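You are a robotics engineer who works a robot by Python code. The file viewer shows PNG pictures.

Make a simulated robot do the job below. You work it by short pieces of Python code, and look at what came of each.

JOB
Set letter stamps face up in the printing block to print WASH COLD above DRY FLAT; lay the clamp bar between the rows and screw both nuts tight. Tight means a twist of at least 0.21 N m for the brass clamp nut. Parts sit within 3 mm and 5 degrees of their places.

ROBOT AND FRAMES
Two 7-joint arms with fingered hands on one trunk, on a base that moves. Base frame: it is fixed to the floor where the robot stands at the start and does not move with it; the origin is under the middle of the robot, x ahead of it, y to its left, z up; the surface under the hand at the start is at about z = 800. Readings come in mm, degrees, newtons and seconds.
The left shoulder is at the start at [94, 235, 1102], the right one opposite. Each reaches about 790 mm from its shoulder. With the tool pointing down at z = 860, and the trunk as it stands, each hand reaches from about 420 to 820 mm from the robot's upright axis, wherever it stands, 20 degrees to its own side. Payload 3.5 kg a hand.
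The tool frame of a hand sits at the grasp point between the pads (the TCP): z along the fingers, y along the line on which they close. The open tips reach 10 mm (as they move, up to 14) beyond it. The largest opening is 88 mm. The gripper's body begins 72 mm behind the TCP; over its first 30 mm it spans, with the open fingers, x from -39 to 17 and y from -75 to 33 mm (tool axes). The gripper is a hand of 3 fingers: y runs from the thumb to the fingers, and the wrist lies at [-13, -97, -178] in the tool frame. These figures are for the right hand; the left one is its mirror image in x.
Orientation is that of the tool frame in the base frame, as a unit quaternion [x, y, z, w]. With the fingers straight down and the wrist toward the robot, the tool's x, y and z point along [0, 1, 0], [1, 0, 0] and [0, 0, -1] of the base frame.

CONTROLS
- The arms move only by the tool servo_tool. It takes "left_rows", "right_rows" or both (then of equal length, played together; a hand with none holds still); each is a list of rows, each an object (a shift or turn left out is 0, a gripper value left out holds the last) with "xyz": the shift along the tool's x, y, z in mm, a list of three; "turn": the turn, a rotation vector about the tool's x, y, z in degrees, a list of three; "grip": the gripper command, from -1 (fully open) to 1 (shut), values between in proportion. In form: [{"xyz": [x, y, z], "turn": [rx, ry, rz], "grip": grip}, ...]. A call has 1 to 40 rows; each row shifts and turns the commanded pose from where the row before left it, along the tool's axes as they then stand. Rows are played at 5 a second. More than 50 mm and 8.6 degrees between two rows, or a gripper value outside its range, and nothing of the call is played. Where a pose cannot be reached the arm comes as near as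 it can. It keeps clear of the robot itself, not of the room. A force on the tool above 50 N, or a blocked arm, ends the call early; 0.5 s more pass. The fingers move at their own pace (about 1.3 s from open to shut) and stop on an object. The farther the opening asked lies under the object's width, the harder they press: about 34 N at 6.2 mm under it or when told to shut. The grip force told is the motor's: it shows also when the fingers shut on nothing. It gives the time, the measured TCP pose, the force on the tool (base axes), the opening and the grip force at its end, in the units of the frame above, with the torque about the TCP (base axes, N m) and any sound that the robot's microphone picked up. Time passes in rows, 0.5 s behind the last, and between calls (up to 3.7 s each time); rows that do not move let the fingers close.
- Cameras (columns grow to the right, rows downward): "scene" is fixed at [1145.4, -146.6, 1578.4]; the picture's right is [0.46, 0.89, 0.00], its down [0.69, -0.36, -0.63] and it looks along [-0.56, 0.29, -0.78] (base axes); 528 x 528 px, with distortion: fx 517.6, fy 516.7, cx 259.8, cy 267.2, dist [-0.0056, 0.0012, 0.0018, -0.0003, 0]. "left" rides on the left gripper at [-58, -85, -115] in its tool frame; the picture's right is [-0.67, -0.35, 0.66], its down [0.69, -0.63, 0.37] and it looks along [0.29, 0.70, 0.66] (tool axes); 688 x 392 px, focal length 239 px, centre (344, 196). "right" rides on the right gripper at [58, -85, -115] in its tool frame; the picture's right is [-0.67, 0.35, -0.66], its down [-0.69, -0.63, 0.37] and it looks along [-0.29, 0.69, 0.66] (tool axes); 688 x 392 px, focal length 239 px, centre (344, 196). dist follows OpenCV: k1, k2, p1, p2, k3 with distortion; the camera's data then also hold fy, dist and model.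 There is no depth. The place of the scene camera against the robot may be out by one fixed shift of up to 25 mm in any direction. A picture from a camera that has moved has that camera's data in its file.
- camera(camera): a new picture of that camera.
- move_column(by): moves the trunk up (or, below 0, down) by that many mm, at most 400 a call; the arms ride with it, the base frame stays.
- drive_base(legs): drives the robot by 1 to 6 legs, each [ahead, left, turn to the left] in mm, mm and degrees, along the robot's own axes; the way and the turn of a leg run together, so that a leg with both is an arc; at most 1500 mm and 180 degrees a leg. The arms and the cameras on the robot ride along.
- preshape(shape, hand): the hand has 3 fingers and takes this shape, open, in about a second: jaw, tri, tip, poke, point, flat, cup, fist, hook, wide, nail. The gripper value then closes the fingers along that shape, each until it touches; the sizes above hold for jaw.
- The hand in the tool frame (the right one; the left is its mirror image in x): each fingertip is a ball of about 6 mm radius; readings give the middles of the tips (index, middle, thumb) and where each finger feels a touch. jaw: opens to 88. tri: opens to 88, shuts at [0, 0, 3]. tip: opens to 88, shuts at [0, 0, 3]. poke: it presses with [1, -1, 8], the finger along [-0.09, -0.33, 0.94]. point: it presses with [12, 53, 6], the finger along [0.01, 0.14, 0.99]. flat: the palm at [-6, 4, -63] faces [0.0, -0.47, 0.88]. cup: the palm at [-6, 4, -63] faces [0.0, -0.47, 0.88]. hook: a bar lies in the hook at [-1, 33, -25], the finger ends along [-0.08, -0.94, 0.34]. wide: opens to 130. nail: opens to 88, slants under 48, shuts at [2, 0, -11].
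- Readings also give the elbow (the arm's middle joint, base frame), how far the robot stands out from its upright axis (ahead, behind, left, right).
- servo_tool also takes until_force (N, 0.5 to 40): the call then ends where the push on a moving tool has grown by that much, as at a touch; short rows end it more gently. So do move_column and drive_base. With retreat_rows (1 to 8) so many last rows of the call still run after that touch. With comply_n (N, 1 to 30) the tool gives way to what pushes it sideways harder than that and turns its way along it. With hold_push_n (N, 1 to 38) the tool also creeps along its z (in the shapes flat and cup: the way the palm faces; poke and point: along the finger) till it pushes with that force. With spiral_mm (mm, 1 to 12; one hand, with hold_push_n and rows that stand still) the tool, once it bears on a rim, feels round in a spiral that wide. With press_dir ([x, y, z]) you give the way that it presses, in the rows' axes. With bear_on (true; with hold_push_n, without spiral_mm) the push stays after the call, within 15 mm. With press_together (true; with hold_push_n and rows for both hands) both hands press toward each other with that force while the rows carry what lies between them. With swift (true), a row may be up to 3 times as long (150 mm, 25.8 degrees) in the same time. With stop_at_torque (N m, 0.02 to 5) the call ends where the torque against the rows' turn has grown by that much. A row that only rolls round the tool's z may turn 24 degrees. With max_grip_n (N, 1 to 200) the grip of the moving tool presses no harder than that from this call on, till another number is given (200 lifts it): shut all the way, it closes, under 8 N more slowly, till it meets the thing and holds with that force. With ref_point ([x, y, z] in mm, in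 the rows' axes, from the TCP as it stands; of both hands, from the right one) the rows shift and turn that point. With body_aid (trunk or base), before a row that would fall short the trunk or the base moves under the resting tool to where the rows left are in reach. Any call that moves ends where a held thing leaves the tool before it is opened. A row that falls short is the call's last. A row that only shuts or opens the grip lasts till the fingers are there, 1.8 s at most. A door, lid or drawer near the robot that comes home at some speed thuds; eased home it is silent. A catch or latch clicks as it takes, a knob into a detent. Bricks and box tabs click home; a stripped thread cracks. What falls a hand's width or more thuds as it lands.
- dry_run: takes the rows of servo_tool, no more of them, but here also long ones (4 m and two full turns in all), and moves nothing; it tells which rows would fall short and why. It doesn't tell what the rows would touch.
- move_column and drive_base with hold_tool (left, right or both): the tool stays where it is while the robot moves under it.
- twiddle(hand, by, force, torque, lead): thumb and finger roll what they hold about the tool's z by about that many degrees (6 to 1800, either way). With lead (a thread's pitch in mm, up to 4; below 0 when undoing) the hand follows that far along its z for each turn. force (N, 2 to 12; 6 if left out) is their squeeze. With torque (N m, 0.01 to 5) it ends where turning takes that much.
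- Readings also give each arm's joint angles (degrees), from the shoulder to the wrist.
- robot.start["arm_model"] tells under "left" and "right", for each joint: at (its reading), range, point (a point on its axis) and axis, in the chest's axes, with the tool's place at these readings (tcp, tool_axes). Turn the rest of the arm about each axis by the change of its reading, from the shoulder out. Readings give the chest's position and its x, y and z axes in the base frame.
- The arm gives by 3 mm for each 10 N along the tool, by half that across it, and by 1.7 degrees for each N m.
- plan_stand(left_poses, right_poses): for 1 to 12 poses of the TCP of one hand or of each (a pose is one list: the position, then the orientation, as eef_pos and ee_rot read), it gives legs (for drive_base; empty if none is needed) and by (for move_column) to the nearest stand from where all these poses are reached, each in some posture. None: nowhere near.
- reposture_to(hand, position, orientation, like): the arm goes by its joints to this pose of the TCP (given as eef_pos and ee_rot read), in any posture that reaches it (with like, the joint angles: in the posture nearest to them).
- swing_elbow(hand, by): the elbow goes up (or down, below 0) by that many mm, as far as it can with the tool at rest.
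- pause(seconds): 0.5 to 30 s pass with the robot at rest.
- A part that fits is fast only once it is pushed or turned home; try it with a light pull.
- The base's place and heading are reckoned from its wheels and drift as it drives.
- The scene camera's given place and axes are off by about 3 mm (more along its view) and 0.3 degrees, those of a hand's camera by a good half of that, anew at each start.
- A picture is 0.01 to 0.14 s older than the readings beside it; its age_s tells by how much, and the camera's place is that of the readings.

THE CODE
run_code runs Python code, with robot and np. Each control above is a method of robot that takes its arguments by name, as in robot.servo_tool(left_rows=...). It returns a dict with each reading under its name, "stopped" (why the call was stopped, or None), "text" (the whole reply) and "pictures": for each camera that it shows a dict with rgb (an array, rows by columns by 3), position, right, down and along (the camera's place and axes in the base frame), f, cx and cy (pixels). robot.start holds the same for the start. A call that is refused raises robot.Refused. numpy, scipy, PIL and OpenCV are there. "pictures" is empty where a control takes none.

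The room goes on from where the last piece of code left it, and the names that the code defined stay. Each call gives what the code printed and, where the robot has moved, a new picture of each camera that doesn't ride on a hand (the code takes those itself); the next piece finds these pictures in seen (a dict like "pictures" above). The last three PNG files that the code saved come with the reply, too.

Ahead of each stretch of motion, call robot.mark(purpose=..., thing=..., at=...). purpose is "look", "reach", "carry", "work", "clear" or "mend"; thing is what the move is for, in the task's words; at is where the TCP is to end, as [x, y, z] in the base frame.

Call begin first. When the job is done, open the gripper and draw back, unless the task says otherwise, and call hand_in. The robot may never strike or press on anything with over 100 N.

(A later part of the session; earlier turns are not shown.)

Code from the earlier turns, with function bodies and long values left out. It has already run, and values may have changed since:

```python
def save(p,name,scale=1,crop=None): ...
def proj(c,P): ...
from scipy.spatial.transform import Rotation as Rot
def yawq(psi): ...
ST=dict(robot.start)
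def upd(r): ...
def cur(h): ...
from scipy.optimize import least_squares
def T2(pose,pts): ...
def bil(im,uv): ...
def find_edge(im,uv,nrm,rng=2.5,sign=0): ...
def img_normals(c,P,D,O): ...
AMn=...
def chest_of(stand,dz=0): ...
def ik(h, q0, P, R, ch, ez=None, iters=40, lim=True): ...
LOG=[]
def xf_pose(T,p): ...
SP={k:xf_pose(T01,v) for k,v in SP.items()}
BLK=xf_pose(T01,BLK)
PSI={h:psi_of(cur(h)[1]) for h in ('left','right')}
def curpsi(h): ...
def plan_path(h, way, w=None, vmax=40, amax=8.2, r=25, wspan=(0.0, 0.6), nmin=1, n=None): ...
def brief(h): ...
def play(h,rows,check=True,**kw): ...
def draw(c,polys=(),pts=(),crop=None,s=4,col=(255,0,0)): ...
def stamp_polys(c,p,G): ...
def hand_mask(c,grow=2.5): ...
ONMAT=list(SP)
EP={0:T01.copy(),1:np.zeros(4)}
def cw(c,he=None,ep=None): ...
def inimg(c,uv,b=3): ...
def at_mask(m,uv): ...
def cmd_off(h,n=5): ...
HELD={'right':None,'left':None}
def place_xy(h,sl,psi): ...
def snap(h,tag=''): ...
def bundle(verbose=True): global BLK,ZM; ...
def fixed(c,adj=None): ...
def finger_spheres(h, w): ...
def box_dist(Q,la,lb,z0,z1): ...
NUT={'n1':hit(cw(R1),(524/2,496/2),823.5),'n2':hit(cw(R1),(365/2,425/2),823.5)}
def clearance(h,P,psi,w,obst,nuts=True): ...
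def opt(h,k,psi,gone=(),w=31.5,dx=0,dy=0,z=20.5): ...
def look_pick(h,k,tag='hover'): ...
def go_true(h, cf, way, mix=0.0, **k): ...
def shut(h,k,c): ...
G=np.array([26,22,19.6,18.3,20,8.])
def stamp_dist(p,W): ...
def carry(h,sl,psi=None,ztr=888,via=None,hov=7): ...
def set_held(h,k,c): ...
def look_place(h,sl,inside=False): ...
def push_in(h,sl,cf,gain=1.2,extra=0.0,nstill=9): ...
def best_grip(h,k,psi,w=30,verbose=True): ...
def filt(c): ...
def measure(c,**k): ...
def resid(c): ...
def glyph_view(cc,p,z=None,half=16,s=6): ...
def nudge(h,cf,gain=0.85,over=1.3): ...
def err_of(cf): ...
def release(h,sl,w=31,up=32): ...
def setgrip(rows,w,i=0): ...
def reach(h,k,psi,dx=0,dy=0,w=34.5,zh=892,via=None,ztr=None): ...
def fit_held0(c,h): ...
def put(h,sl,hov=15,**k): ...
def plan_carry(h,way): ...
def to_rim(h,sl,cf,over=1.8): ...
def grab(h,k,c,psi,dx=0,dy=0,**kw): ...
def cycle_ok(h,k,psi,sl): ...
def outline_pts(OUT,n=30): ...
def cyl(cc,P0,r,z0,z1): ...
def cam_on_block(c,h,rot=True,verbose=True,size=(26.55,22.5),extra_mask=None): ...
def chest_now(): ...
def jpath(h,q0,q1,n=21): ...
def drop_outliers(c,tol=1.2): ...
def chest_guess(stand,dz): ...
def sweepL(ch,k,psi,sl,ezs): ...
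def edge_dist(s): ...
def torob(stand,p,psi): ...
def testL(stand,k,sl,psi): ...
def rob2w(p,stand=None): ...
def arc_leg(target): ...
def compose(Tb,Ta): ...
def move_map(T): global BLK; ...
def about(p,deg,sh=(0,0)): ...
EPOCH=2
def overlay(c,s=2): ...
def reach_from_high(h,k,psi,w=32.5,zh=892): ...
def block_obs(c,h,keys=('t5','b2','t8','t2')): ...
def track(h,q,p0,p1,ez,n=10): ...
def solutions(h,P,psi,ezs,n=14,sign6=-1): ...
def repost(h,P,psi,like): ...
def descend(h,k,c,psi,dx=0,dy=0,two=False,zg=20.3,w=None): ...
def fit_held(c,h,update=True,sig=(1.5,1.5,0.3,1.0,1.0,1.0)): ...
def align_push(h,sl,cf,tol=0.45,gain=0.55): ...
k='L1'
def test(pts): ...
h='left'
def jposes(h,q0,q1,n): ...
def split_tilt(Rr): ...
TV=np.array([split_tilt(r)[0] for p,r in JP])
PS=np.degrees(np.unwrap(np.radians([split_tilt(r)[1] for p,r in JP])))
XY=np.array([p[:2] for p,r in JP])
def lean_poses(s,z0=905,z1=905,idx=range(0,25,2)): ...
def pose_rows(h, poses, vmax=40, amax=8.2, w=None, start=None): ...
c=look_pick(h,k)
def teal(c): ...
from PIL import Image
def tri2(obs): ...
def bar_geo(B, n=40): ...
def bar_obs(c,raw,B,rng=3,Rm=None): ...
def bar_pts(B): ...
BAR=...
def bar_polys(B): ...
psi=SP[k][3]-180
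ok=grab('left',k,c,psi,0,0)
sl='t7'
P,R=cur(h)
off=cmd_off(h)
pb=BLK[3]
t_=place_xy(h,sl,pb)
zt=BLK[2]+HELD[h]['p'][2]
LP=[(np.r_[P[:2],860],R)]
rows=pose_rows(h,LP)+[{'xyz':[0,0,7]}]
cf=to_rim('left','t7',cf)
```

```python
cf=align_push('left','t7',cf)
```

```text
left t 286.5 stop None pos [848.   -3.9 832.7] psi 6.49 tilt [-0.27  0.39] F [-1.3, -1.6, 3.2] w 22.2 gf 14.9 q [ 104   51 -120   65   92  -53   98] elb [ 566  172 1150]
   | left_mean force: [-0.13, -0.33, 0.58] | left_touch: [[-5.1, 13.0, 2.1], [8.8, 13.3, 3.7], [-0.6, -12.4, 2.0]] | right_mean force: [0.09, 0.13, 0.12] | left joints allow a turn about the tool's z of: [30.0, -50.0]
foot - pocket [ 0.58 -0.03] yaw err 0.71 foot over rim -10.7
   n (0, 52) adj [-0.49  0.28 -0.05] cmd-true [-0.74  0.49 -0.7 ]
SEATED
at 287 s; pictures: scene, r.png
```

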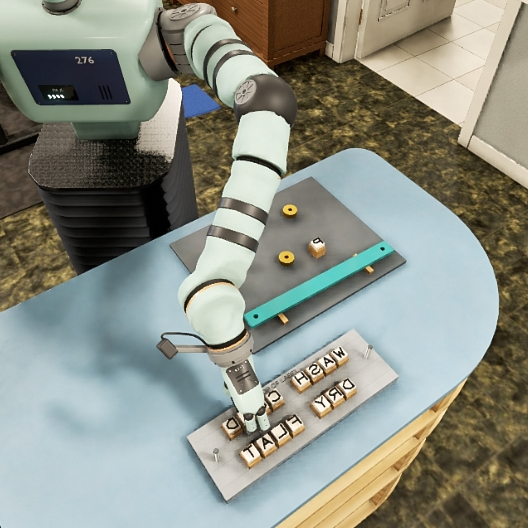

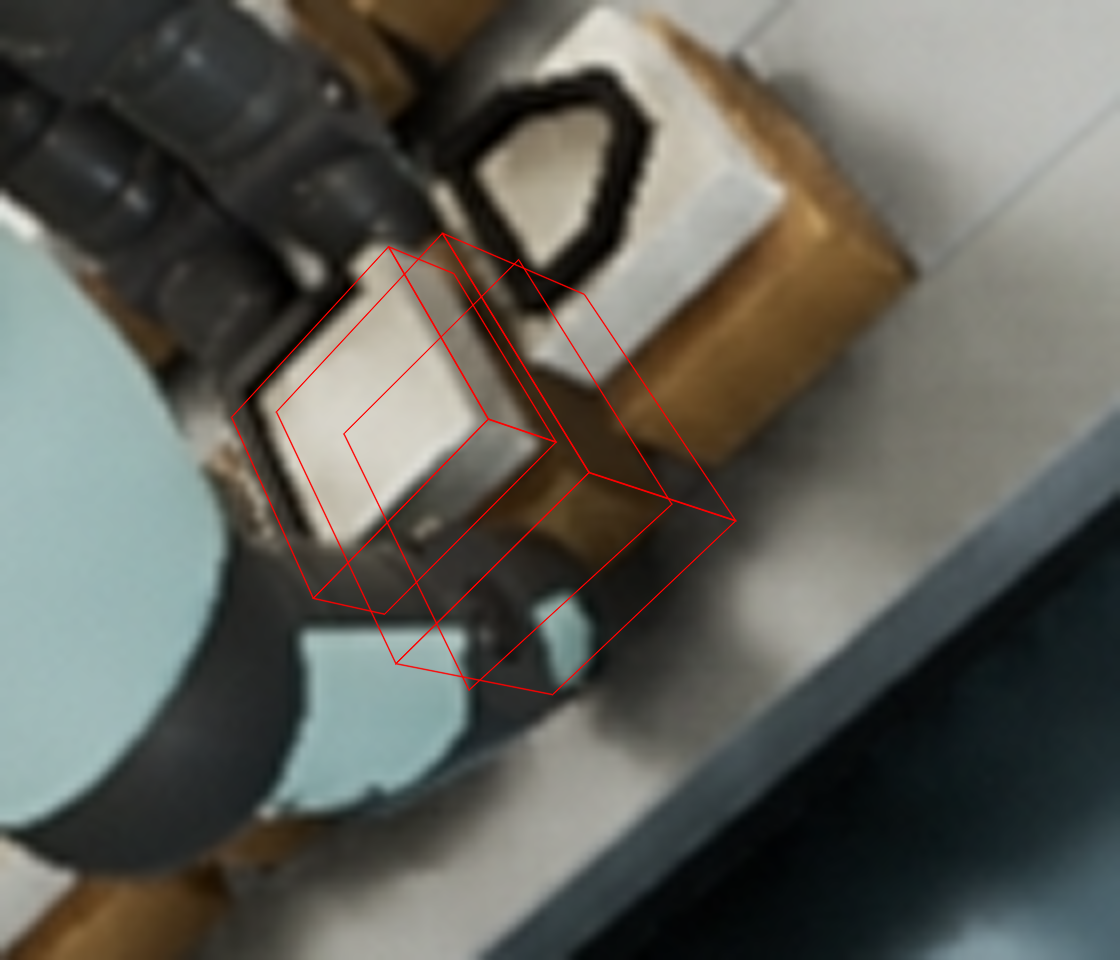

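```python
c=release('left','t7',w=31)
save(c,'r.png',2) if False else None
Image.fromarray(c['rgb']).resize((1376,784),Image.BICUBIC).save('r.png')
print(EP)
print({kk:ST[kk] for kk in ST if not kk.startswith(('left','right')) and kk not in('pictures','text')})
```

```text
left t 288.6 stop None pos [848.2  -3.8 862.3] psi 6.32 tilt [-0.27  0.39] F [0.0, -0.8, 0.1] w 30.6 gf 0.1 q [ 108   53 -119   67   94  -56   97] elb [ 564  180 1167]
   | left joints allow a turn about the tool's z of: [80.0, -50.0]
{0: array([2.2537585 , 1.22745976, 0.        , 0.35732306]), 1: array([-0.11975971, -0.16192064,  0.        ,  1.72760371]), 2: array([0., 0., 0., 0.])}
{'stopped': None, 'clock': 288.6, 'trunk travel left (down, up)': [-178.0, 276.0], 'robot x, y, heading': [80.4, 19.2, -26.3], 'stands out': [743.0, 251.0, 438.0, 506.0], 'chest position': [109.6, 0.3, 1099.6], 'chest axes': [[0.8779, -0.433, -0.2046], [0.4424, 0.8968, 0.0], [0.1835, -0.0905, 0.9788]], 'arm_model': {'left': {'at': [89.58, 88.91, -37.34, 115.32, 124.73, -112.9, 86.96], 'range': [[-66.0, 170.0], [-23.0, 147.0], [-147.0, 147.0], [2.0, 144.0], [-164.0, 164.0], [-164.0, 164.0], [-172.0, 172.0]], 'point': [[36.0, 172.3, 0.7], [55.8, 233.8, 19.7], [84.1, 315.8, 45.0], [166.7, 495.2, 124.3], [217.7, 443.8, 187.3], [293.5, 295.3, 287.2], [335.1, 295.3, 251.2]], 'axis': [[0.0012, -0.9552, -0.2961], [0.004, -0.2961, 0.9551], [-0.3126, -0.9077, -0.2801], [0.7527, -0.0569, -0.6559], [-0.39, 0.7641, -0.5138], [-0.9439, -0.047, -0.327], [-0.7565, -0.0007, 0.654]], 'slides': [False, False, False, False, False, False, False], 'tcp': [425.7, 282.7, 133.7], 'tool_axes': [[-0.0011, 1.0, -0.0002], [0.9776, 0.0011, 0.2106], [0.2106, 0.0001, -0.9776]]}, 'right': {'at': [120.98, 65.81, -72.81, 119.64, -129.52, 106.54, -132.1],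 'range': [[-66.0, 170.0], [-23.0, 147.0], [-147.0, 147.0], [2.0, 144.0], [-164.0, 164.0], [-164.0, 164.0], [-172.0, 172.0]], 'point': [[36.0, -173.7, 0.5], [53.0, -232.2, 29.4], [104.1, -287.9, 78.9], [236.5, -395.1, 206.3], [268.3, -308.9, 233.7], [291.9, -116.6, 250.3], [333.5, -116.6, 214.3]], 'axis': [[-0.0009, -0.9555, 0.2949], [0.5176, -0.2528, -0.8174], [0.565, -0.6165, 0.5484], [-0.6844, 0.0211, 0.7288], [0.1211, 0.989, 0.0851], [-0.0425, 0.5809, -0.8129], [0.7562, 0.0008, -0.6543]], 'slides': [False, False, False, False, False, False, False], 'tcp': [423.9, -103.8, 96.8], 'tool_axes': [[-0.0007, 1.0, 0.0005], [0.9777, 0.0005, 0.2102], [0.2102, 0.0006, -0.9777]]}}, 'stopped in row 3 (right hand)': "the force on the tool changed by as much as was asked; the commanded pose now lies on the row's line, as far along as the tool got", 'stopped in row 4 (right hand)': "the force on the tool changed by as much as was asked; the commanded pose now lies on the row's line, as far along as the tool got"}
at 289 s; pictures: scene, l.png, r.png
```

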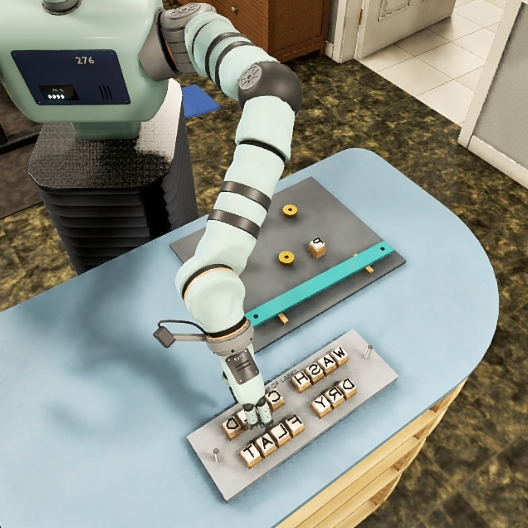

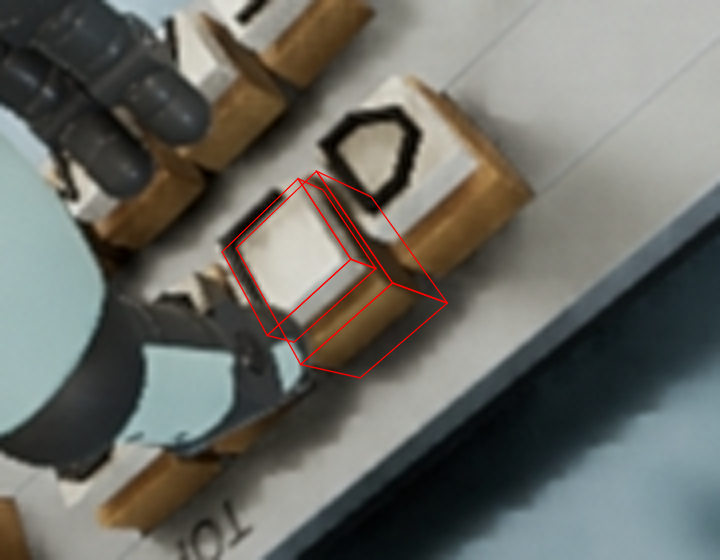

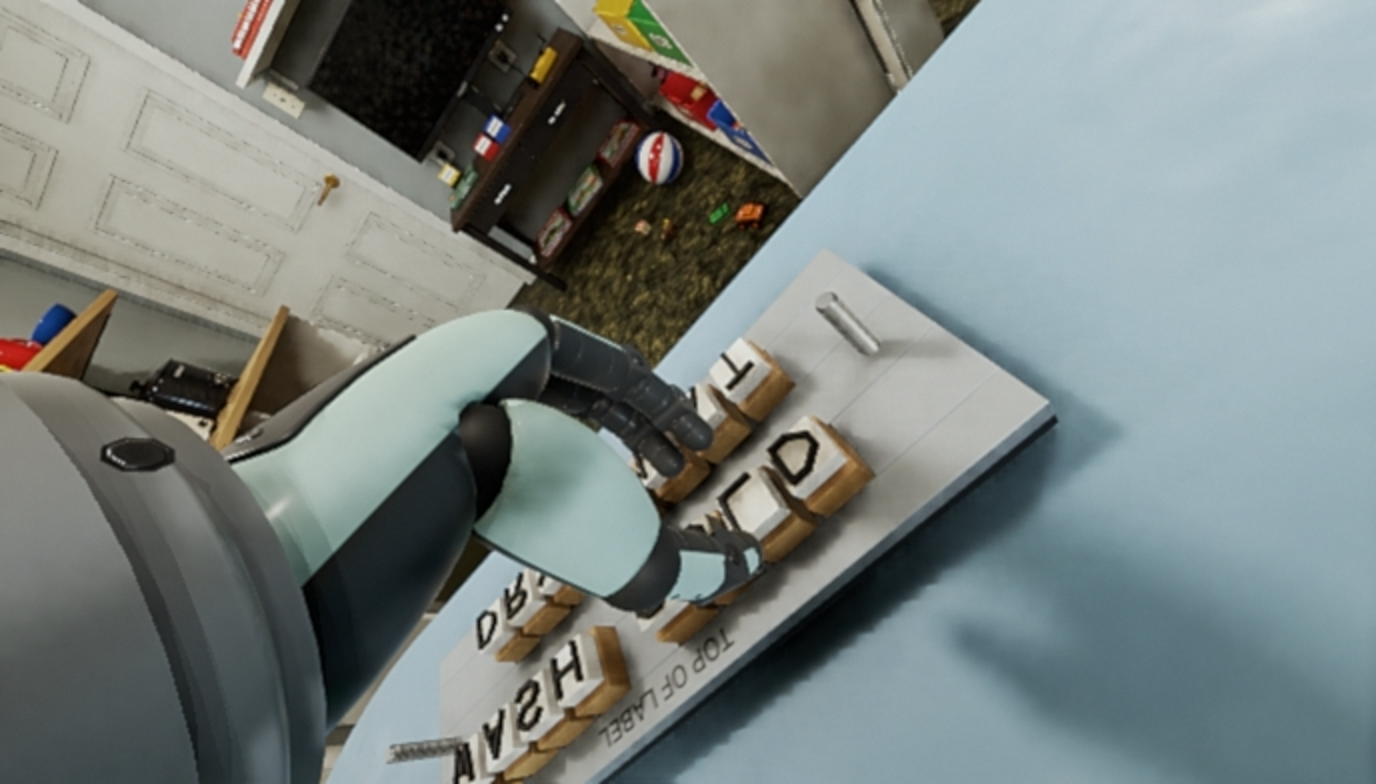

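```python
def stud(sb,z=0): return T2(BLK,[0,sb*145,z])
def bcam(l):
    # camera of a logged picture over the block, fixed to the block outline
    return cw(l)
cand=[]
for i,l in enumerate(LOG):
    cc=cw(l)
    for sb in (1,-1):
        p=stud(sb,20); d=np.linalg.norm(p-cc['position'])
        if d<230 and (p-cc['position'])@cc['along']>20:
            u=proj(cc,np.array([stud(sb,0),stud(sb,36)]))
            if inimg(cc,u).all() and not at_mask(hand_mask(l),u).any(): cand.append((sb,i,l['tag'],round(d),np.round(np.linalg.norm(u[0]-u[1]))))
for x in sorted(cand): print(x)
```

```text
(-1, 6, 'T over b7', 196, np.float64(33.0))
(-1, 7, 'T rim', 166, np.float64(40.0))
(-1, 8, 'T in', 164, np.float64(41.0))
(-1, 9, 'T in', 165, np.float64(40.0))
(-1, 10, 'T in', 158, np.float64(44.0))
(-1, 11, 'T seated', 158, np.float64(44.0))
(-1, 12, 'after b7', 182, np.float64(33.0))
(-1, 25, 'F at b4', 228, np.float64(43.0))
(-1, 26, 'F at b4', 220, np.float64(46.0))
(-1, 27, 'F at b4', 221, np.float64(46.0))
(-1, 28, 'F at b4', 215, np.float64(47.0))
(-1, 29, 'F at b4', 220, np.float64(47.0))
(-1, 30, 'F at b4', 220, np.float64(46.0))
(-1, 31, 'F at b4', 214, np.float64(51.0))
(-1, 36, 'L2 at b5', 205, np.float64(42.0))
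(-1, 37, 'L2 at b5', 204, np.float64(44.0))
(-1, 38, 'L2 at b5', 197, np.float64(48.0))
(-1, 39, 'after b5', 216, np.float64(37.0))
(-1, 76, 'A1 at b6', 197, np.float64(36.0))
(-1, 77, 'A1 at b6', 184, np.float64(42.0))
(-1, 78, 'A1 at b6', 181, np.float64(42.0))
(-1, 79, 'A1 at b6', 181, np.float64(42.0))
(-1, 80, 'A1 at b6', 176, np.float64(46.0))
(-1, 81, 'after b6', 196, np.float64(35.0))
(-1, 96, 'O at t6', 222, np.float64(38.0))
(-1, 97, 'O at t6', 214, np.float64(40.0))
(-1, 112, 'after b2', 188, np.float64(68.0))
(-1, 127, 'C at t5', 182, np.float64(39.0))
(-1, 128, 'C at t5', 171, np.float64(45.0))
(-1, 129, 'C at t5', 168, np.float64(47.0))
(-1, 130, 'C at t5', 170, np.float64(47.0))
(-1, 131, 'C at t5', 164, np.float64(51.0))
(-1, 132, 'after t5', 185, np.float64(39.0))
(-1, 136, 'L1 at t7', 177, np.float64(33.0))
(-1, 137, 'L1 at t7', 161, np.float64(38.0))
(-1, 138, 'L1 at t7', 151, np.float64(43.0))
(-1, 139, 'after t7', 174, np.float64(33.0))
(1, 17, 'R at b1', 142, np.float64(35.0))
(1, 18, 'R at b1', 138, np.float64(39.0))
(1, 19, 'R at b1', 130, np.float64(44.0))
(1, 20, 'after b1', 157, np.float64(31.0))
(1, 43, 'H at t3', 184, np.float64(40.0))
(1, 44, 'H at t3', 172, np.float64(45.0))
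(1, 45, 'H at t3', 175, np.float64(45.0))
(1, 46, 'H at t3', 166, np.float64(50.0))
(1, 47, 'H at t3', 166, np.float64(50.0))
(1, 48, 'after t3', 187, np.float64(38.0))
(1, 52, 'S at t2', 174, np.float64(35.0))
(1, 53, 'S at t2', 165, np.float64(40.0))
(1, 54, 'S at t2', 164, np.float64(41.0))
(1, 55, 'S at t2', 156, np.float64(45.0))
(1, 56, 'after t2', 179, np.float64(34.0))
(1, 68, 'A2 at t1', 172, np.float64(34.0))
(1, 69, 'A2 at t1', 164, np.float64(37.0))
(1, 70, 'A2 at t1', 154, np.float64(41.0))
(1, 71, 'after t1', 228, np.float64(21.0))
(1, 85, 'W at t0', 176, np.float64(32.0))
(1, 86, 'W at t0', 163, np.float64(37.0))
(1, 87, 'W at t0', 163, np.float64(36.0))
(1, 88, 'W at t0', 162, np.float64(37.0))
(1, 89, 'W at t0', 158, np.float64(39.0))
(1, 90, 'W at t0', 156, np.float64(40.0))
(1, 91, 'after t0', 179, np.float64(31.0))
(1, 116, 'D1 at b0', 197, np.float64(37.0))
(1, 117, 'D1 at b0', 183, np.float64(43.0))
(1, 118, 'D1 at b0', 182, np.float64(43.0))
(1, 119, 'D1 at b0', 184, np.float64(43.0))
(1, 120, 'D1 at b0', 181, np.float64(43.0))
(1, 121, 'D1 at b0', 183, np.float64(43.0))
(1, 122, 'D1 at b0', 175, np.float64(48.0))
(1, 123, 'after b0', 197, np.float64(36.0))
at 289 s; pictures: none, as the robot has not moved
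```

```python
def circ(C,r,n=24):
    th=np.linspace(0,2*np.pi,n,endpoint=False); return np.array(C)+r*np.c_[np.cos(th),np.sin(th),0*th]
BC={}
def bc(i):
    if i not in BC:
        l=LOG[i]; x_,n_=cam_on_block(l,l['hand'],verbose=False); BC[i]=cw(fixed(l,x_[:6]))
    return BC[i]
tiles=[]
for sb,i in [(1,19),(1,55),(1,90),(1,122),(-1,11),(-1,80),(-1,138),(-1,131)]:
    cc=bc(i); u=proj(cc,stud(sb,18)).astype(int); x0=int(np.clip(u[0]-35,0,688-70)); y0=int(np.clip(u[1]-35,0,392-70))
    tiles.append(draw(cc,[circ(stud(sb,0),4),circ(stud(sb,36),4)],crop=(x0,y0,x0+70,y0+70),s=6))
Image.fromarray(np.vstack([np.hstack(tiles[:4]),np.hstack(tiles[4:])])).save('m.png')
```

```text
at 289 s; pictures: m.png
```

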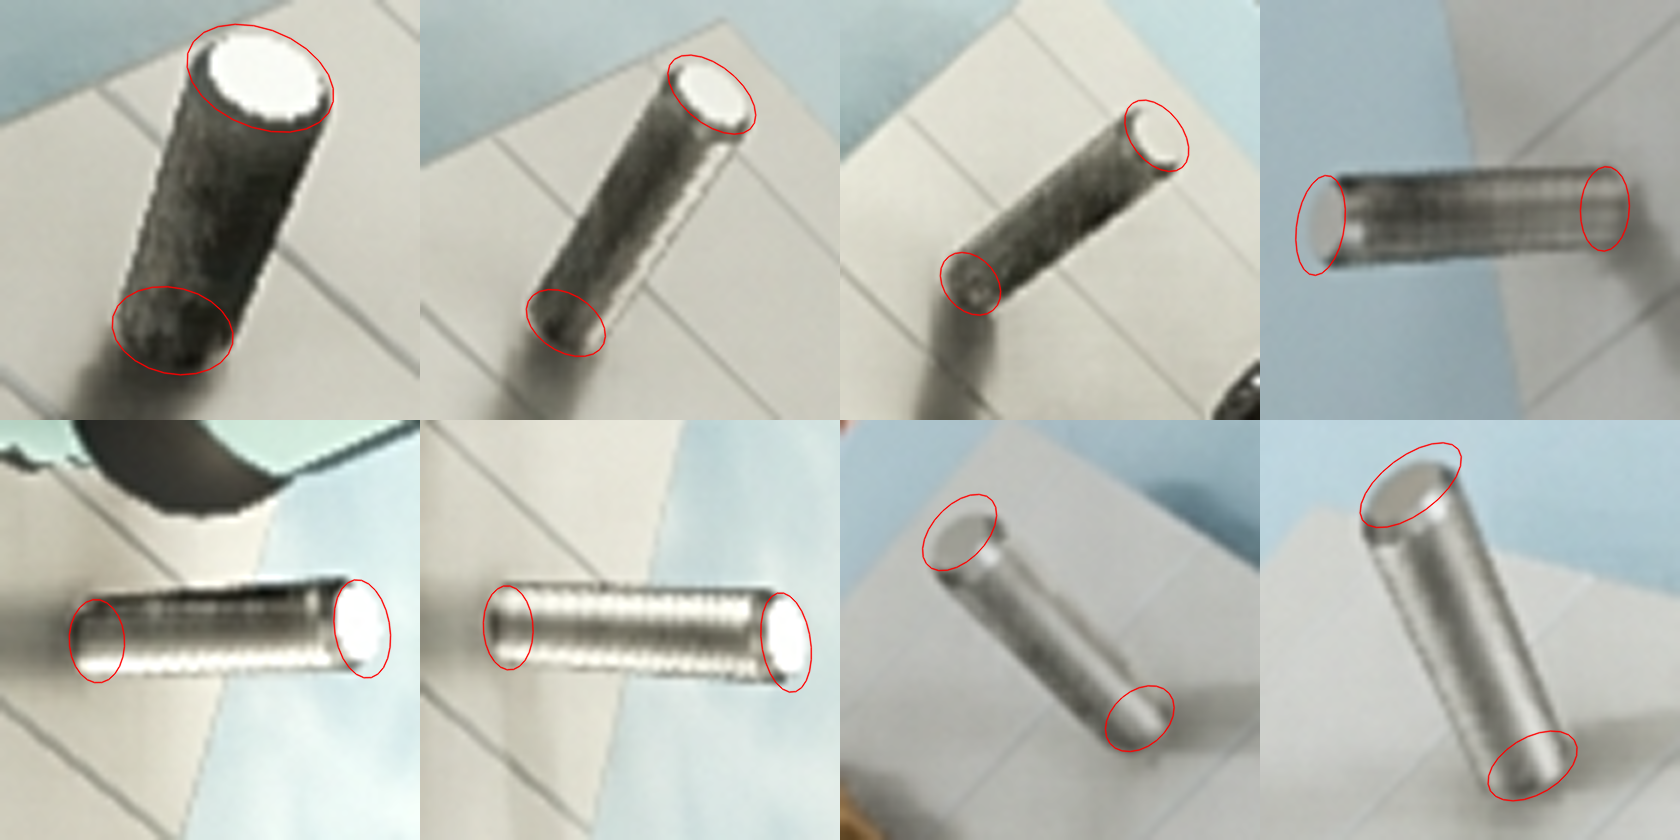

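```python
zz=np.arange(3,32,0.1); pit=np.arange(0.9,4.05,0.025)
for sb,i in [(1,19),(1,55),(1,47),(1,122),(-1,11),(-1,80),(-1,38),(-1,31),(-1,138),(-1,131),(-1,112)]:
    cc=bc(i); g=cc['rgb'].astype(np.float32).mean(2); v=cc['position']-stud(sb,18); a0=np.arctan2(v[1],v[0]); pw=np.zeros(len(pit))
    for da in np.radians(np.arange(-60,61,10)):
        Pz=stud(sb,0)+np.c_[np.full(len(zz),4*np.cos(a0+da)),np.full(len(zz),4*np.sin(a0+da)),zz]
        pr=bil(g,proj(cc,Pz)); pr=(pr-np.polyval(np.polyfit(zz,pr,6),zz))*np.hanning(len(zz))
        pw+=np.abs(np.exp(2j*np.pi*zz[None]/pit[:,None])@pr)**2
    o=np.argsort(-pw); print(sb,i,np.round(pit[o[0]],2),int(pw[o[0]]**.5),'px/mm %.2f'%(np.linalg.norm(np.diff(proj(cc,np.array([stud(sb,0),stud(sb,36)])),axis=0))/36))
print(NUT)
for nk in NUT:
    o=[]
    for i,l in enumerate(LOG):
        if 'adj' not in l: continue
        cc=cw(fixed(l)); p=NUT[nk]; d=np.linalg.norm(p-cc['position'])
        if d<260 and (p-cc['position'])@cc['along']>20:
            u=proj(cc,circ(p,16,8))
            if inimg(cc,u).all() and at_mask(hand_mask(l),u).sum()<3: o.append((i,l['tag'],round(d)))
    print(nk,o)
```

```text
1 19 2.9 798 px/mm 1.24
1 55 3.85 1065 px/mm 1.25
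1 47 2.2 1170 px/mm 1.39
1 122 4.03 439 px/mm 1.32
-1 11 2.58 980 px/mm 1.23
-1 80 3.55 851 px/mm 1.29
-1 38 2.03 1009 px/mm 1.33
-1 31 1.75 1169 px/mm 1.40
-1 138 2.6 392 px/mm 1.20
-1 131 3.95 478 px/mm 1.42
-1 112 3.7 473 px/mm 1.92
{'n1': array([595.2398113 , 205.60952383, 823.5       ]), 'n2': array([487.5453573 , 277.17931888, 823.5       ])}
n1 [(14, 'R low', 260), (15, 'R open', 253), (21, 'F hover', 255), (22, 'F low', 221), (23, 'F open', 214), (40, 'H hover', 250), (57, 'D2 hover', 196), (58, 'D2 open', 138), (72, 'A1 hover', 242), (125, 'C open', 258)]
n2 [(21, 'F hover', 210), (22, 'F low', 168), (23, 'F open', 159), (40, 'H hover', 191), (41, 'H open', 132), (73, 'A1 low', 257), (74, 'A1 open', 250), (92, 'O hover', 198), (93, 'O open', 140), (113, 'D1 hover', 253), (114, 'D1 open', 214), (124, 'C hover', 244)]
at 289 s; pictures: none, as the robot has not moved
```

```python
def ngon(N,z):  # N: x,y,ztop,phase,R,H,hole
    th=np.radians(N[3]+30*np.arange(12)); return np.c_[N[0]+N[4]*np.cos(th),N[1]+N[4]*np.sin(th),np.full(12,z)]
def nut_polys(N): return [ngon(N,N[2]),ngon(N,N[2]-N[5]),circ(N[:3],N[6]/2)]
NP={k_:np.r_[NUT[k_],0,15,12,7] for k_ in NUT}
NV={'n1':[57,58,23,22],'n2':[23,41,93,124]}
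def nut_tiles():
    tiles=[]
    for nk in NV:
        for i in NV[nk]:
            cc=cw(fixed(LOG[i])); u=proj(cc,NP[nk][:3]-[0,0,4]).astype(int); x0=int(np.clip(u[0]-52,0,688-105)); y0=int(np.clip(u[1]-52,0,392-105))
            tiles.append(draw(cc,nut_polys(NP[nk]),crop=(x0,y0,x0+105,y0+105),s=4))
    Image.fromarray(np.vstack([np.hstack(tiles[:4]),np.hstack(tiles[4:])])).save('m.png')
nut_tiles()
```

```text
at 289 s; pictures: m.png
```

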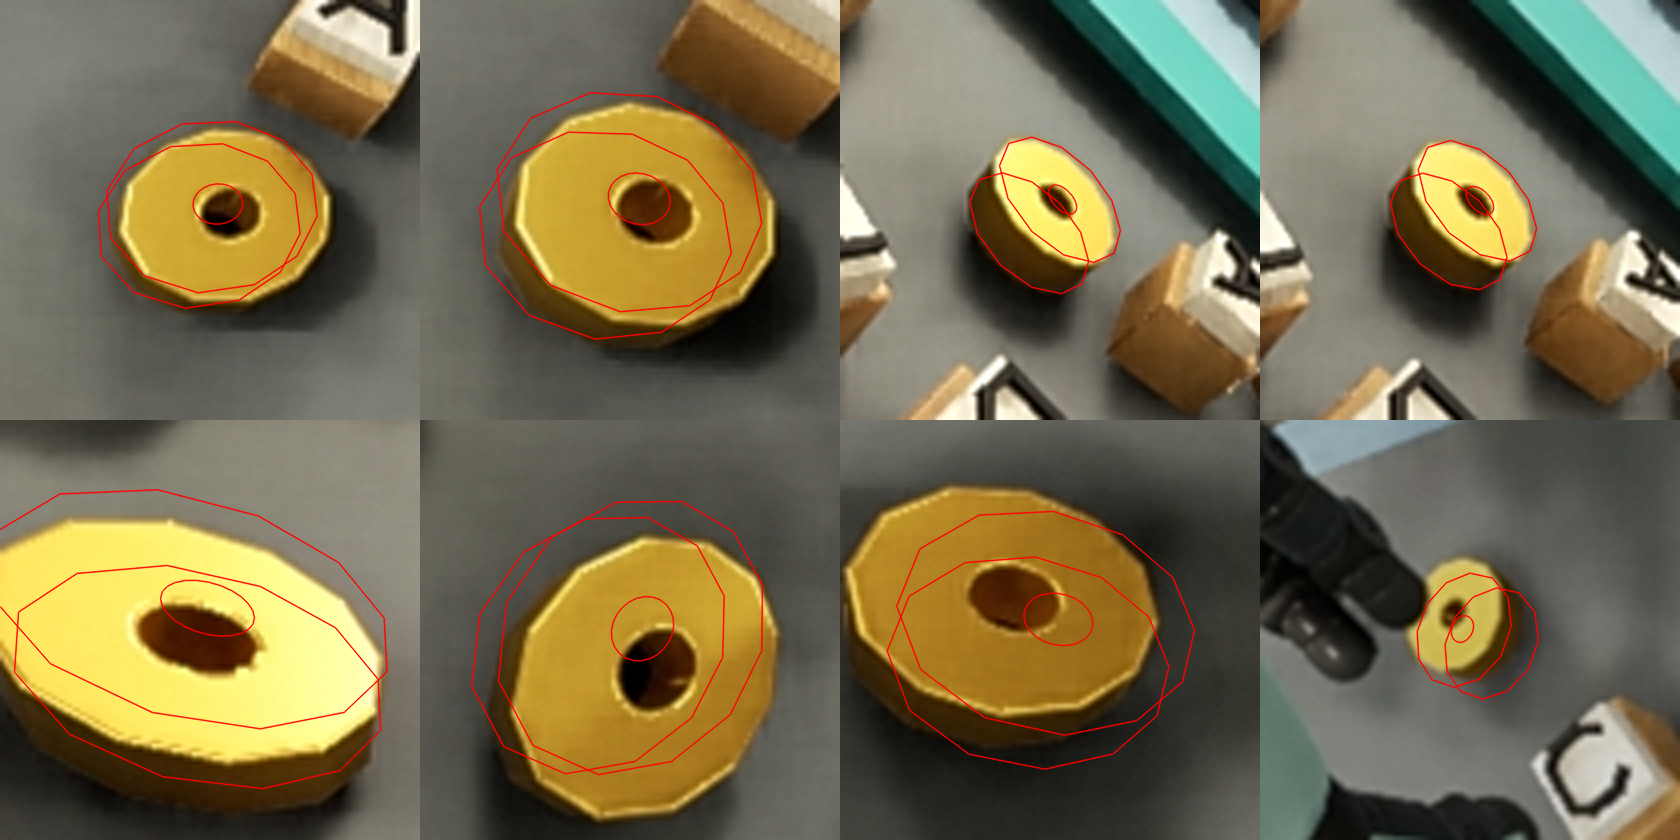

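```python
px={'n1':[(233,213),(238,212),(218,200),(218,201)],'n2':[(197,218),(238,252),(175,177),(192,193)]}
for nk in NV:
    ob=[]
    for i,p in zip(NV[nk],px[nk]):
        cc=cw(fixed(LOG[i])); u=proj(cc,NP[nk][:3]-[0,0,4]).astype(int); x0=int(np.clip(u[0]-52,0,688-105)); y0=int(np.clip(u[1]-52,0,392-105))
        ob.append((cc,(x0+(p[0]+.5)/4-.5,y0+(p[1]+.5)/4-.5)))
    q=tri2(ob); print(nk,q); NP[nk][:3]=q; NP[nk][6]=8.4
def nut_geo(N):
    # points in the nut's frame: top and bottom edges (3 per side) and the hole's rim
    th=np.radians(N[3]+30*np.arange(13)); V=N[4]*np.c_[np.cos(th),np.sin(th),0*th]; P=[];D=[];N1=[];N2=[]
    for zz_,nz in ((0,1),(-N[5],-1)):
        for j in range(12):
            m=(V[j]+V[j+1])/2; m/=np.linalg.norm(m); d=V[j+1]-V[j]
            for t in (0.2,0.5,0.8): P.append(V[j]+d*t+[0,0,zz_]); D.append(d/np.linalg.norm(d)); N1.append(m); N2.append([0,0,nz])
    t=np.linspace(0,2*np.pi,16,endpoint=False); cs=np.c_[np.cos(t),np.sin(t),0*t]
    return np.r_[P,cs*N[6]/2],np.r_[D,np.c_[-np.sin(t),np.cos(t),0*t]],np.array(N1),np.array(N2),cs
def nut_obs(c,mask,N,rng=2,Rm=None,top_all=False):
    P,D,N1,N2,cs=nut_geo(N); Rm=np.eye(3) if Rm is None else Rm; Pw=P@Rm.T+N[:3]; v=(c['position']-Pw[:72])@Rm
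    f1=np.sum(N1*v,1)>0; f2=np.sum(N2*v,1)>0; use=np.r_[(f1!=f2)|(top_all&f1&f2),np.ones(16,bool)]
    uv,n=img_normals(c,Pw,D@Rm.T,np.r_[N1+N2,cs]@Rm.T)
    off,mg,ok=find_edge(c['rgb'].astype(np.float32),uv,n,rng); ok=ok&use&(mg>20)&inimg(c,uv)&~at_mask(mask,uv)
    return uv+off[:,None]*n,n,ok
for nk in NV:
    cams={i:cw(fixed(LOG[i])) for i in NV[nk]}; best=None
    for ph in (0,10,20):
        N=NP[nk].copy(); N[3]=ph
        for it in range(4):
            OB={i:nut_obs(cams[i],hand_mask(LOG[i]),N,3 if it<2 else 1.5) for i in cams}
            def f(N): 
                Pw=nut_geo(N)[0]+N[:3]; return np.concatenate([np.sum((proj(cams[i],Pw)-OB[i][0])*OB[i][1],1)[OB[i][2]] for i in cams])
            s=least_squares(f,N,loss='soft_l1',f_scale=0.3); N=s.x
        if best is None or s.cost/len(s.fun)<best[0]: best=(s.cost/len(s.fun),N,len(s.fun),np.std(s.fun))
    NP[nk]=best[1]; NUT[nk]=NP[nk][:3].copy(); print(nk,np.round(NP[nk],2),best[2:])
nut_tiles()
```

```text
n1 [592.48630005 205.96939984 824.74968896]
n2 [483.47472971 274.23254608 824.41790015]
n1 [592.69 205.95 824.03  19.37  14.96  10.9    8.43] (197, np.float64(0.2835566471249963))
n2 [483.59 274.32 824.06  23.86  14.95  10.89   8.56] (162, np.float64(0.34571262722161483))
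at 289 s; pictures: m.png
```

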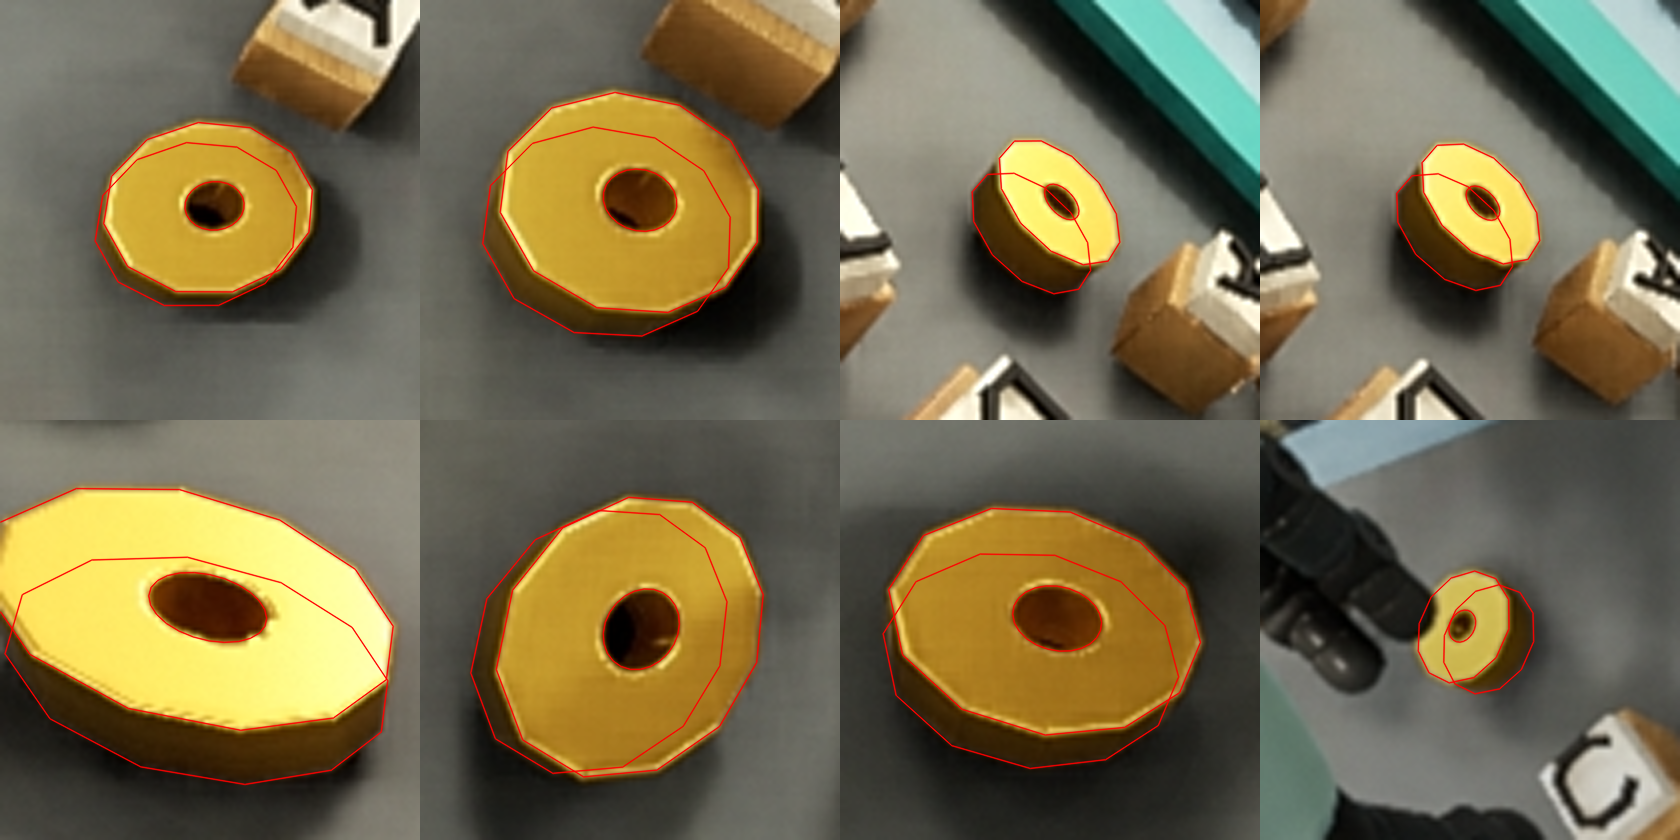

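```python
NA=np.radians(6.05+EP[1][3]); nrm=np.array([np.cos(NA),np.sin(NA)]); lat=np.array([-np.sin(NA),np.cos(NA)]); EDGE=409.1
def stand_of(dist,l,hd=None): p=nrm*(EDGE-dist)+lat*l; return np.array([p[0],p[1],np.degrees(NA) if hd is None else hd])
def barpt(b,z=0,B=None): return T2(BAR[:4] if B is None else B,[0,b,z])
def evalp(h,stand,P,psi,q0):
    ch=chest_of(stand); best=None
    for ez in (960,1000,1040,1080,1120):
        q,e,el=ik(h,q0,P,yawq(psi),ch,ez,iters=80); m=AMn[h]['rng']; mg=np.minimum(q-m[:,0],m[:,1]-q).min()
        if e<1 and (best is None or mg>best[0]): best=(mg,q,el)
    return 'none' if best is None else 'mg %.0f q %s elb %s'%(best[0],np.round(best[1]),np.round(best[2]))
qL0=[63,55,-33,64,64,-86,74]; qR0=[92,70,-70,118,89,-90,101]
for st in (stand_of(283,-30),stand_of(283,0),stand_of(295,-30)):
    print(np.round(st,1))
    for nm,h_,P_,ps,q0 in [('pickL','left',barpt(145),5.7,qL0),('placeL','left',stud(1,16),8,qL0),('hoverL','left',stud(1,65),8,qL0),('n2 L','left',NUT['n2'],8.9,qL0),('n2 L-51','left',NUT['n2'],-51,qL0),
                           ('pickR','right',barpt(-145),5.7,qR0),('placeR','right',stud(-1,16),8,qR0),('n1 R','right',NUT['n1'],34,qR0)]:
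        print('  ',nm,evalp(h_,st,P_,ps,q0))
```

```text
[129.  -12.7   7.8]
   pickL mg 44 q [ 41.  58. -23. 100.  69. -82.  57.] elb [295. 483. 960.]
   placeL mg 44 q [ 94.  32. -88.  46.  87. -55.  61.] elb [ 479.  312. 1080.]
   hoverL mg 48 q [102.  35. -95.  50.  96. -56.  62.] elb [ 479.  316. 1120.]
   n2 L none
   n2 L-51 mg 14 q [ 16.  66. -11. 130.  97. -76.   7.] elb [192. 509. 960.]
   pickR mg 50 q [ 96.  27. -87.  87.  74. -87. 118.] elb [ 552. -204. 1080.]
   placeR mg 45 q [ 93.  35. -87.  47.  88. -54.  58.] elb [ 553. -245. 1080.]
   n1 R mg 37 q [ 99.  14. -89.  86.  70. -74. 101.] elb [ 538. -135. 1080.]
[124.9  17.1   7.8]
   pickL mg 42 q [ 44.  57. -27. 102.  67. -84.  62.] elb [304. 506. 960.]
   placeL mg 41 q [ 96.  27. -90.  43.  88. -55.  62.] elb [ 481.  317. 1080.]
   hoverL mg 45 q [103.  30. -96.  47.  97. -57.  63.] elb [ 481.  322. 1120.]
   n2 L none
   n2 L-51 mg 12 q [ 22.  65. -18. 132.  92. -75.  14.] elb [211. 537. 960.]
   pickR mg 53 q [ 86.  31. -76.  91.  70. -94. 114.] elb [ 543. -210. 1040.]
   placeR mg 47 q [ 92.  38. -86.  49.  88. -53.  55.] elb [ 547. -236. 1080.]
   n1 R mg 43 q [ 98.  20. -89.  92.  69. -75. 102.] elb [ 542. -134. 1080.]
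[117.1 -14.3   7.8]
   pickL mg 47 q [ 43.  57. -24.  97.  69. -82.  55.] elb [293. 477. 960.]
   placeL mg 36 q [ 96.  28. -92.  38.  94. -52.  54.] elb [ 472.  289. 1080.]
   hoverL mg 40 q [ 103.   31. -100.   42.  103.  -53.   55.] elb [ 472.  295. 1120.]
   n2 L mg 1 q [  27.   65.  -29.  143.   63. -104.   99.] elb [219. 502. 960.]
   n2 L-51 mg 17 q [ 19.  65. -12. 127.  98. -76.   6.] elb [190. 507. 960.]
   pickR mg 50 q [ 96.  27. -88.  84.  74. -85. 115.] elb [ 540. -202. 1080.]
   placeR mg 37 q [ 95.  31. -91.  39.  94. -51.  51.] elb [ 541. -226. 1080.]
   n1 R mg 37 q [100.  14. -89.  83.  71. -72.  98.] elb [ 525. -135. 1080.]
at 289 s; pictures: none, as the robot has not moved
```

```python
SC=stand_of(283,-30); S0=np.array(ST['robot x, y, heading']); leg=arc_leg(SC); print(SC,leg)
def pre(P,psi):
    q=Rot.from_euler('z',-SC[2],degrees=True).apply(np.array(P)-[SC[0],SC[1],0]); return np.r_[rob2w(q),psi-SC[2]+S0[2]]
wl=pre(np.r_[barpt(145)[:2],888],BAR[3]); wr=pre(np.r_[barpt(-145)[:2],888],BAR[3]); print(wl,wr,cur('left')[0],cur('right')[0],curpsi('left'),curpsi('right'))
Pl=cur('left')[0]
rl=plan_path('left',[(Pl[0]-8,Pl[1]+3,895,curpsi('left')),(wl[0]+20,wl[1]-10,898,wl[3]),wl],r=20); rr=plan_path('right',[wr]); n=max(len(rl),len(rr)); print(len(rl),len(rr))
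rl=setgrip(plan_path('left',[(Pl[0]-8,Pl[1]+3,895,curpsi('left')),(wl[0]+20,wl[1]-10,898,wl[3]),wl],r=20,n=n),43,2); rr=setgrip(plan_path('right',[wr],n=n),43,2)
print(robot.dry_run(left_rows=rl,right_rows=rr)['text'])
```

```text
[128.9998314  -12.65912711   7.77760371] [53.884313886930244, -23.9742124285099, 34.077603709554296]
[739.99370162  48.43473125 888.         -28.33345389] [ 602.35905729 -206.82338259  888.          -28.33345389] [848.2  -3.8 862.3] [ 488.9 -378.5  961. ] 6.324505268868208 -26.559419047782228
7 8
every row is in reach
left fingertips at the last pose, as now bent (base frame): [[756.0, 33.0, 885.0], [762.0, 45.0, 885.0], [720.0, 58.0, 884.0]]
right fingertips at the last pose, as now bent (base frame): [[630.0, -215.0, 885.0], [623.0, -227.0, 885.0], [575.0, -191.0, 886.0]]
at 289 s; pictures: scene
```

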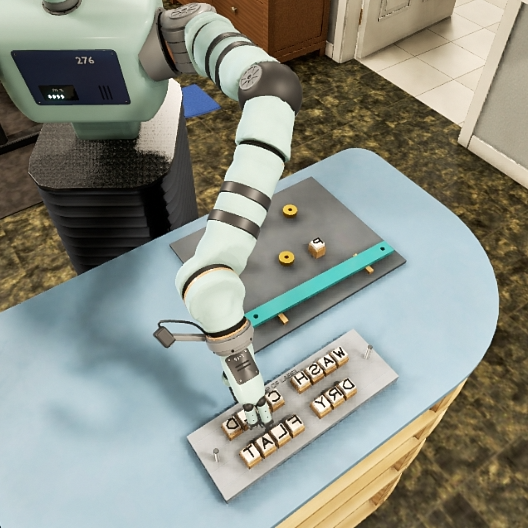

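```python
def play2(rl,rr,check=True,**kw):
    if check:
        t=robot.dry_run(left_rows=rl,right_rows=rr)['text']
        if not t.startswith('every'): raise RuntimeError(t)
    r=upd(robot.servo_tool(left_rows=rl,right_rows=rr,**kw)); brief('left'); brief('right')
    extra=[l for l in r['text'].split('\n') if l.split(':')[0] not in robot.start and l.strip()]
    if extra: print('   |',' | '.join(extra))
    return r
def move_all(T):
    global BAR
    move_map(T); BAR=np.r_[xf_pose(T,BAR[:4]),BAR[4:]]
    for k_ in NP: NP[k_]=np.r_[xf_pose(T,NP[k_][:4]),NP[k_][4:]]
    BC.clear()
robot.mark(purpose='reach',thing='clamp bar',at=[float(v) for v in barpt(145)])
play2(rl,rr,check=False)
r=upd(robot.drive_base(legs=[leg])); S1=np.array(ST['robot x, y, heading']); print(r['stopped'],S1,SC); brief('left'); brief('right')
print([l for l in r['text'].split('\n') if l.split(':')[0] not in robot.start and l.strip()])
EPOCH+=1; EP[EPOCH]=np.zeros(4); move_all(about(S1[:2],(S1[2]-S0[2])-leg[2]))
cl=snap('left','bar hover'); cr=snap('right','bar hover')
def ov(c):
    cc=cw(c); return draw(cc,bar_polys(np.r_[BAR[:6],6,BAR[7:]])+sum([stamp_polys(cc,SP[j],G) for j in ONMAT if (SP[j][:3]-cc['position'])@cc['along']>30],[]),s=2)
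Image.fromarray(np.vstack([ov(cl),ov(cr)])).save('m.png')
```

```text
left t 291.4 stop None pos [740.7  45.5 887. ] psi -28.25 tilt [ 0.18 -0.3 ] F [0.8, -0.4, 0.4] w 41.7 gf 0.0 q [ 111   81 -117  105   76  -40   73] elb [ 520  320 1204]
right t 291.4 stop None pos [ 602.1 -206.7  887.3] psi -28.51 tilt [-0.2  -0.12] F [1.0, 0.3, -0.4] w 42.2 gf 0.0 q [ 97  29 -78  90  81 -97 118] elb [ 318 -385 1100]
   | left joints allow a turn about the tool's z of: [10.0, -110.0] | right joints allow a turn about the tool's z of: [70.0, -130.0]
None [123.4 -17.1   7. ] [128.9998314  -12.65912711   7.77760371]
left t 293.6 stop None pos [663.6 372.4 888.9] psi 5.27 tilt [ 0.42 -0.22] F [-0.1, -0.6, -0.4] w 41.7 gf 0.0 q [ 111   81 -117  105   76  -40   73] elb [ 329  482 1203]
right t 293.6 stop None pos [683.8  84.1 888.7] psi 4.78 tilt [-0.07 -0.25] F [0.8, 0.2, 0.5] w 42.2 gf 0.0 q [ 97  29 -78  90  81 -98 118] elb [ 548 -219 1097]
[]
at 294 s; pictures: scene, m.png
```

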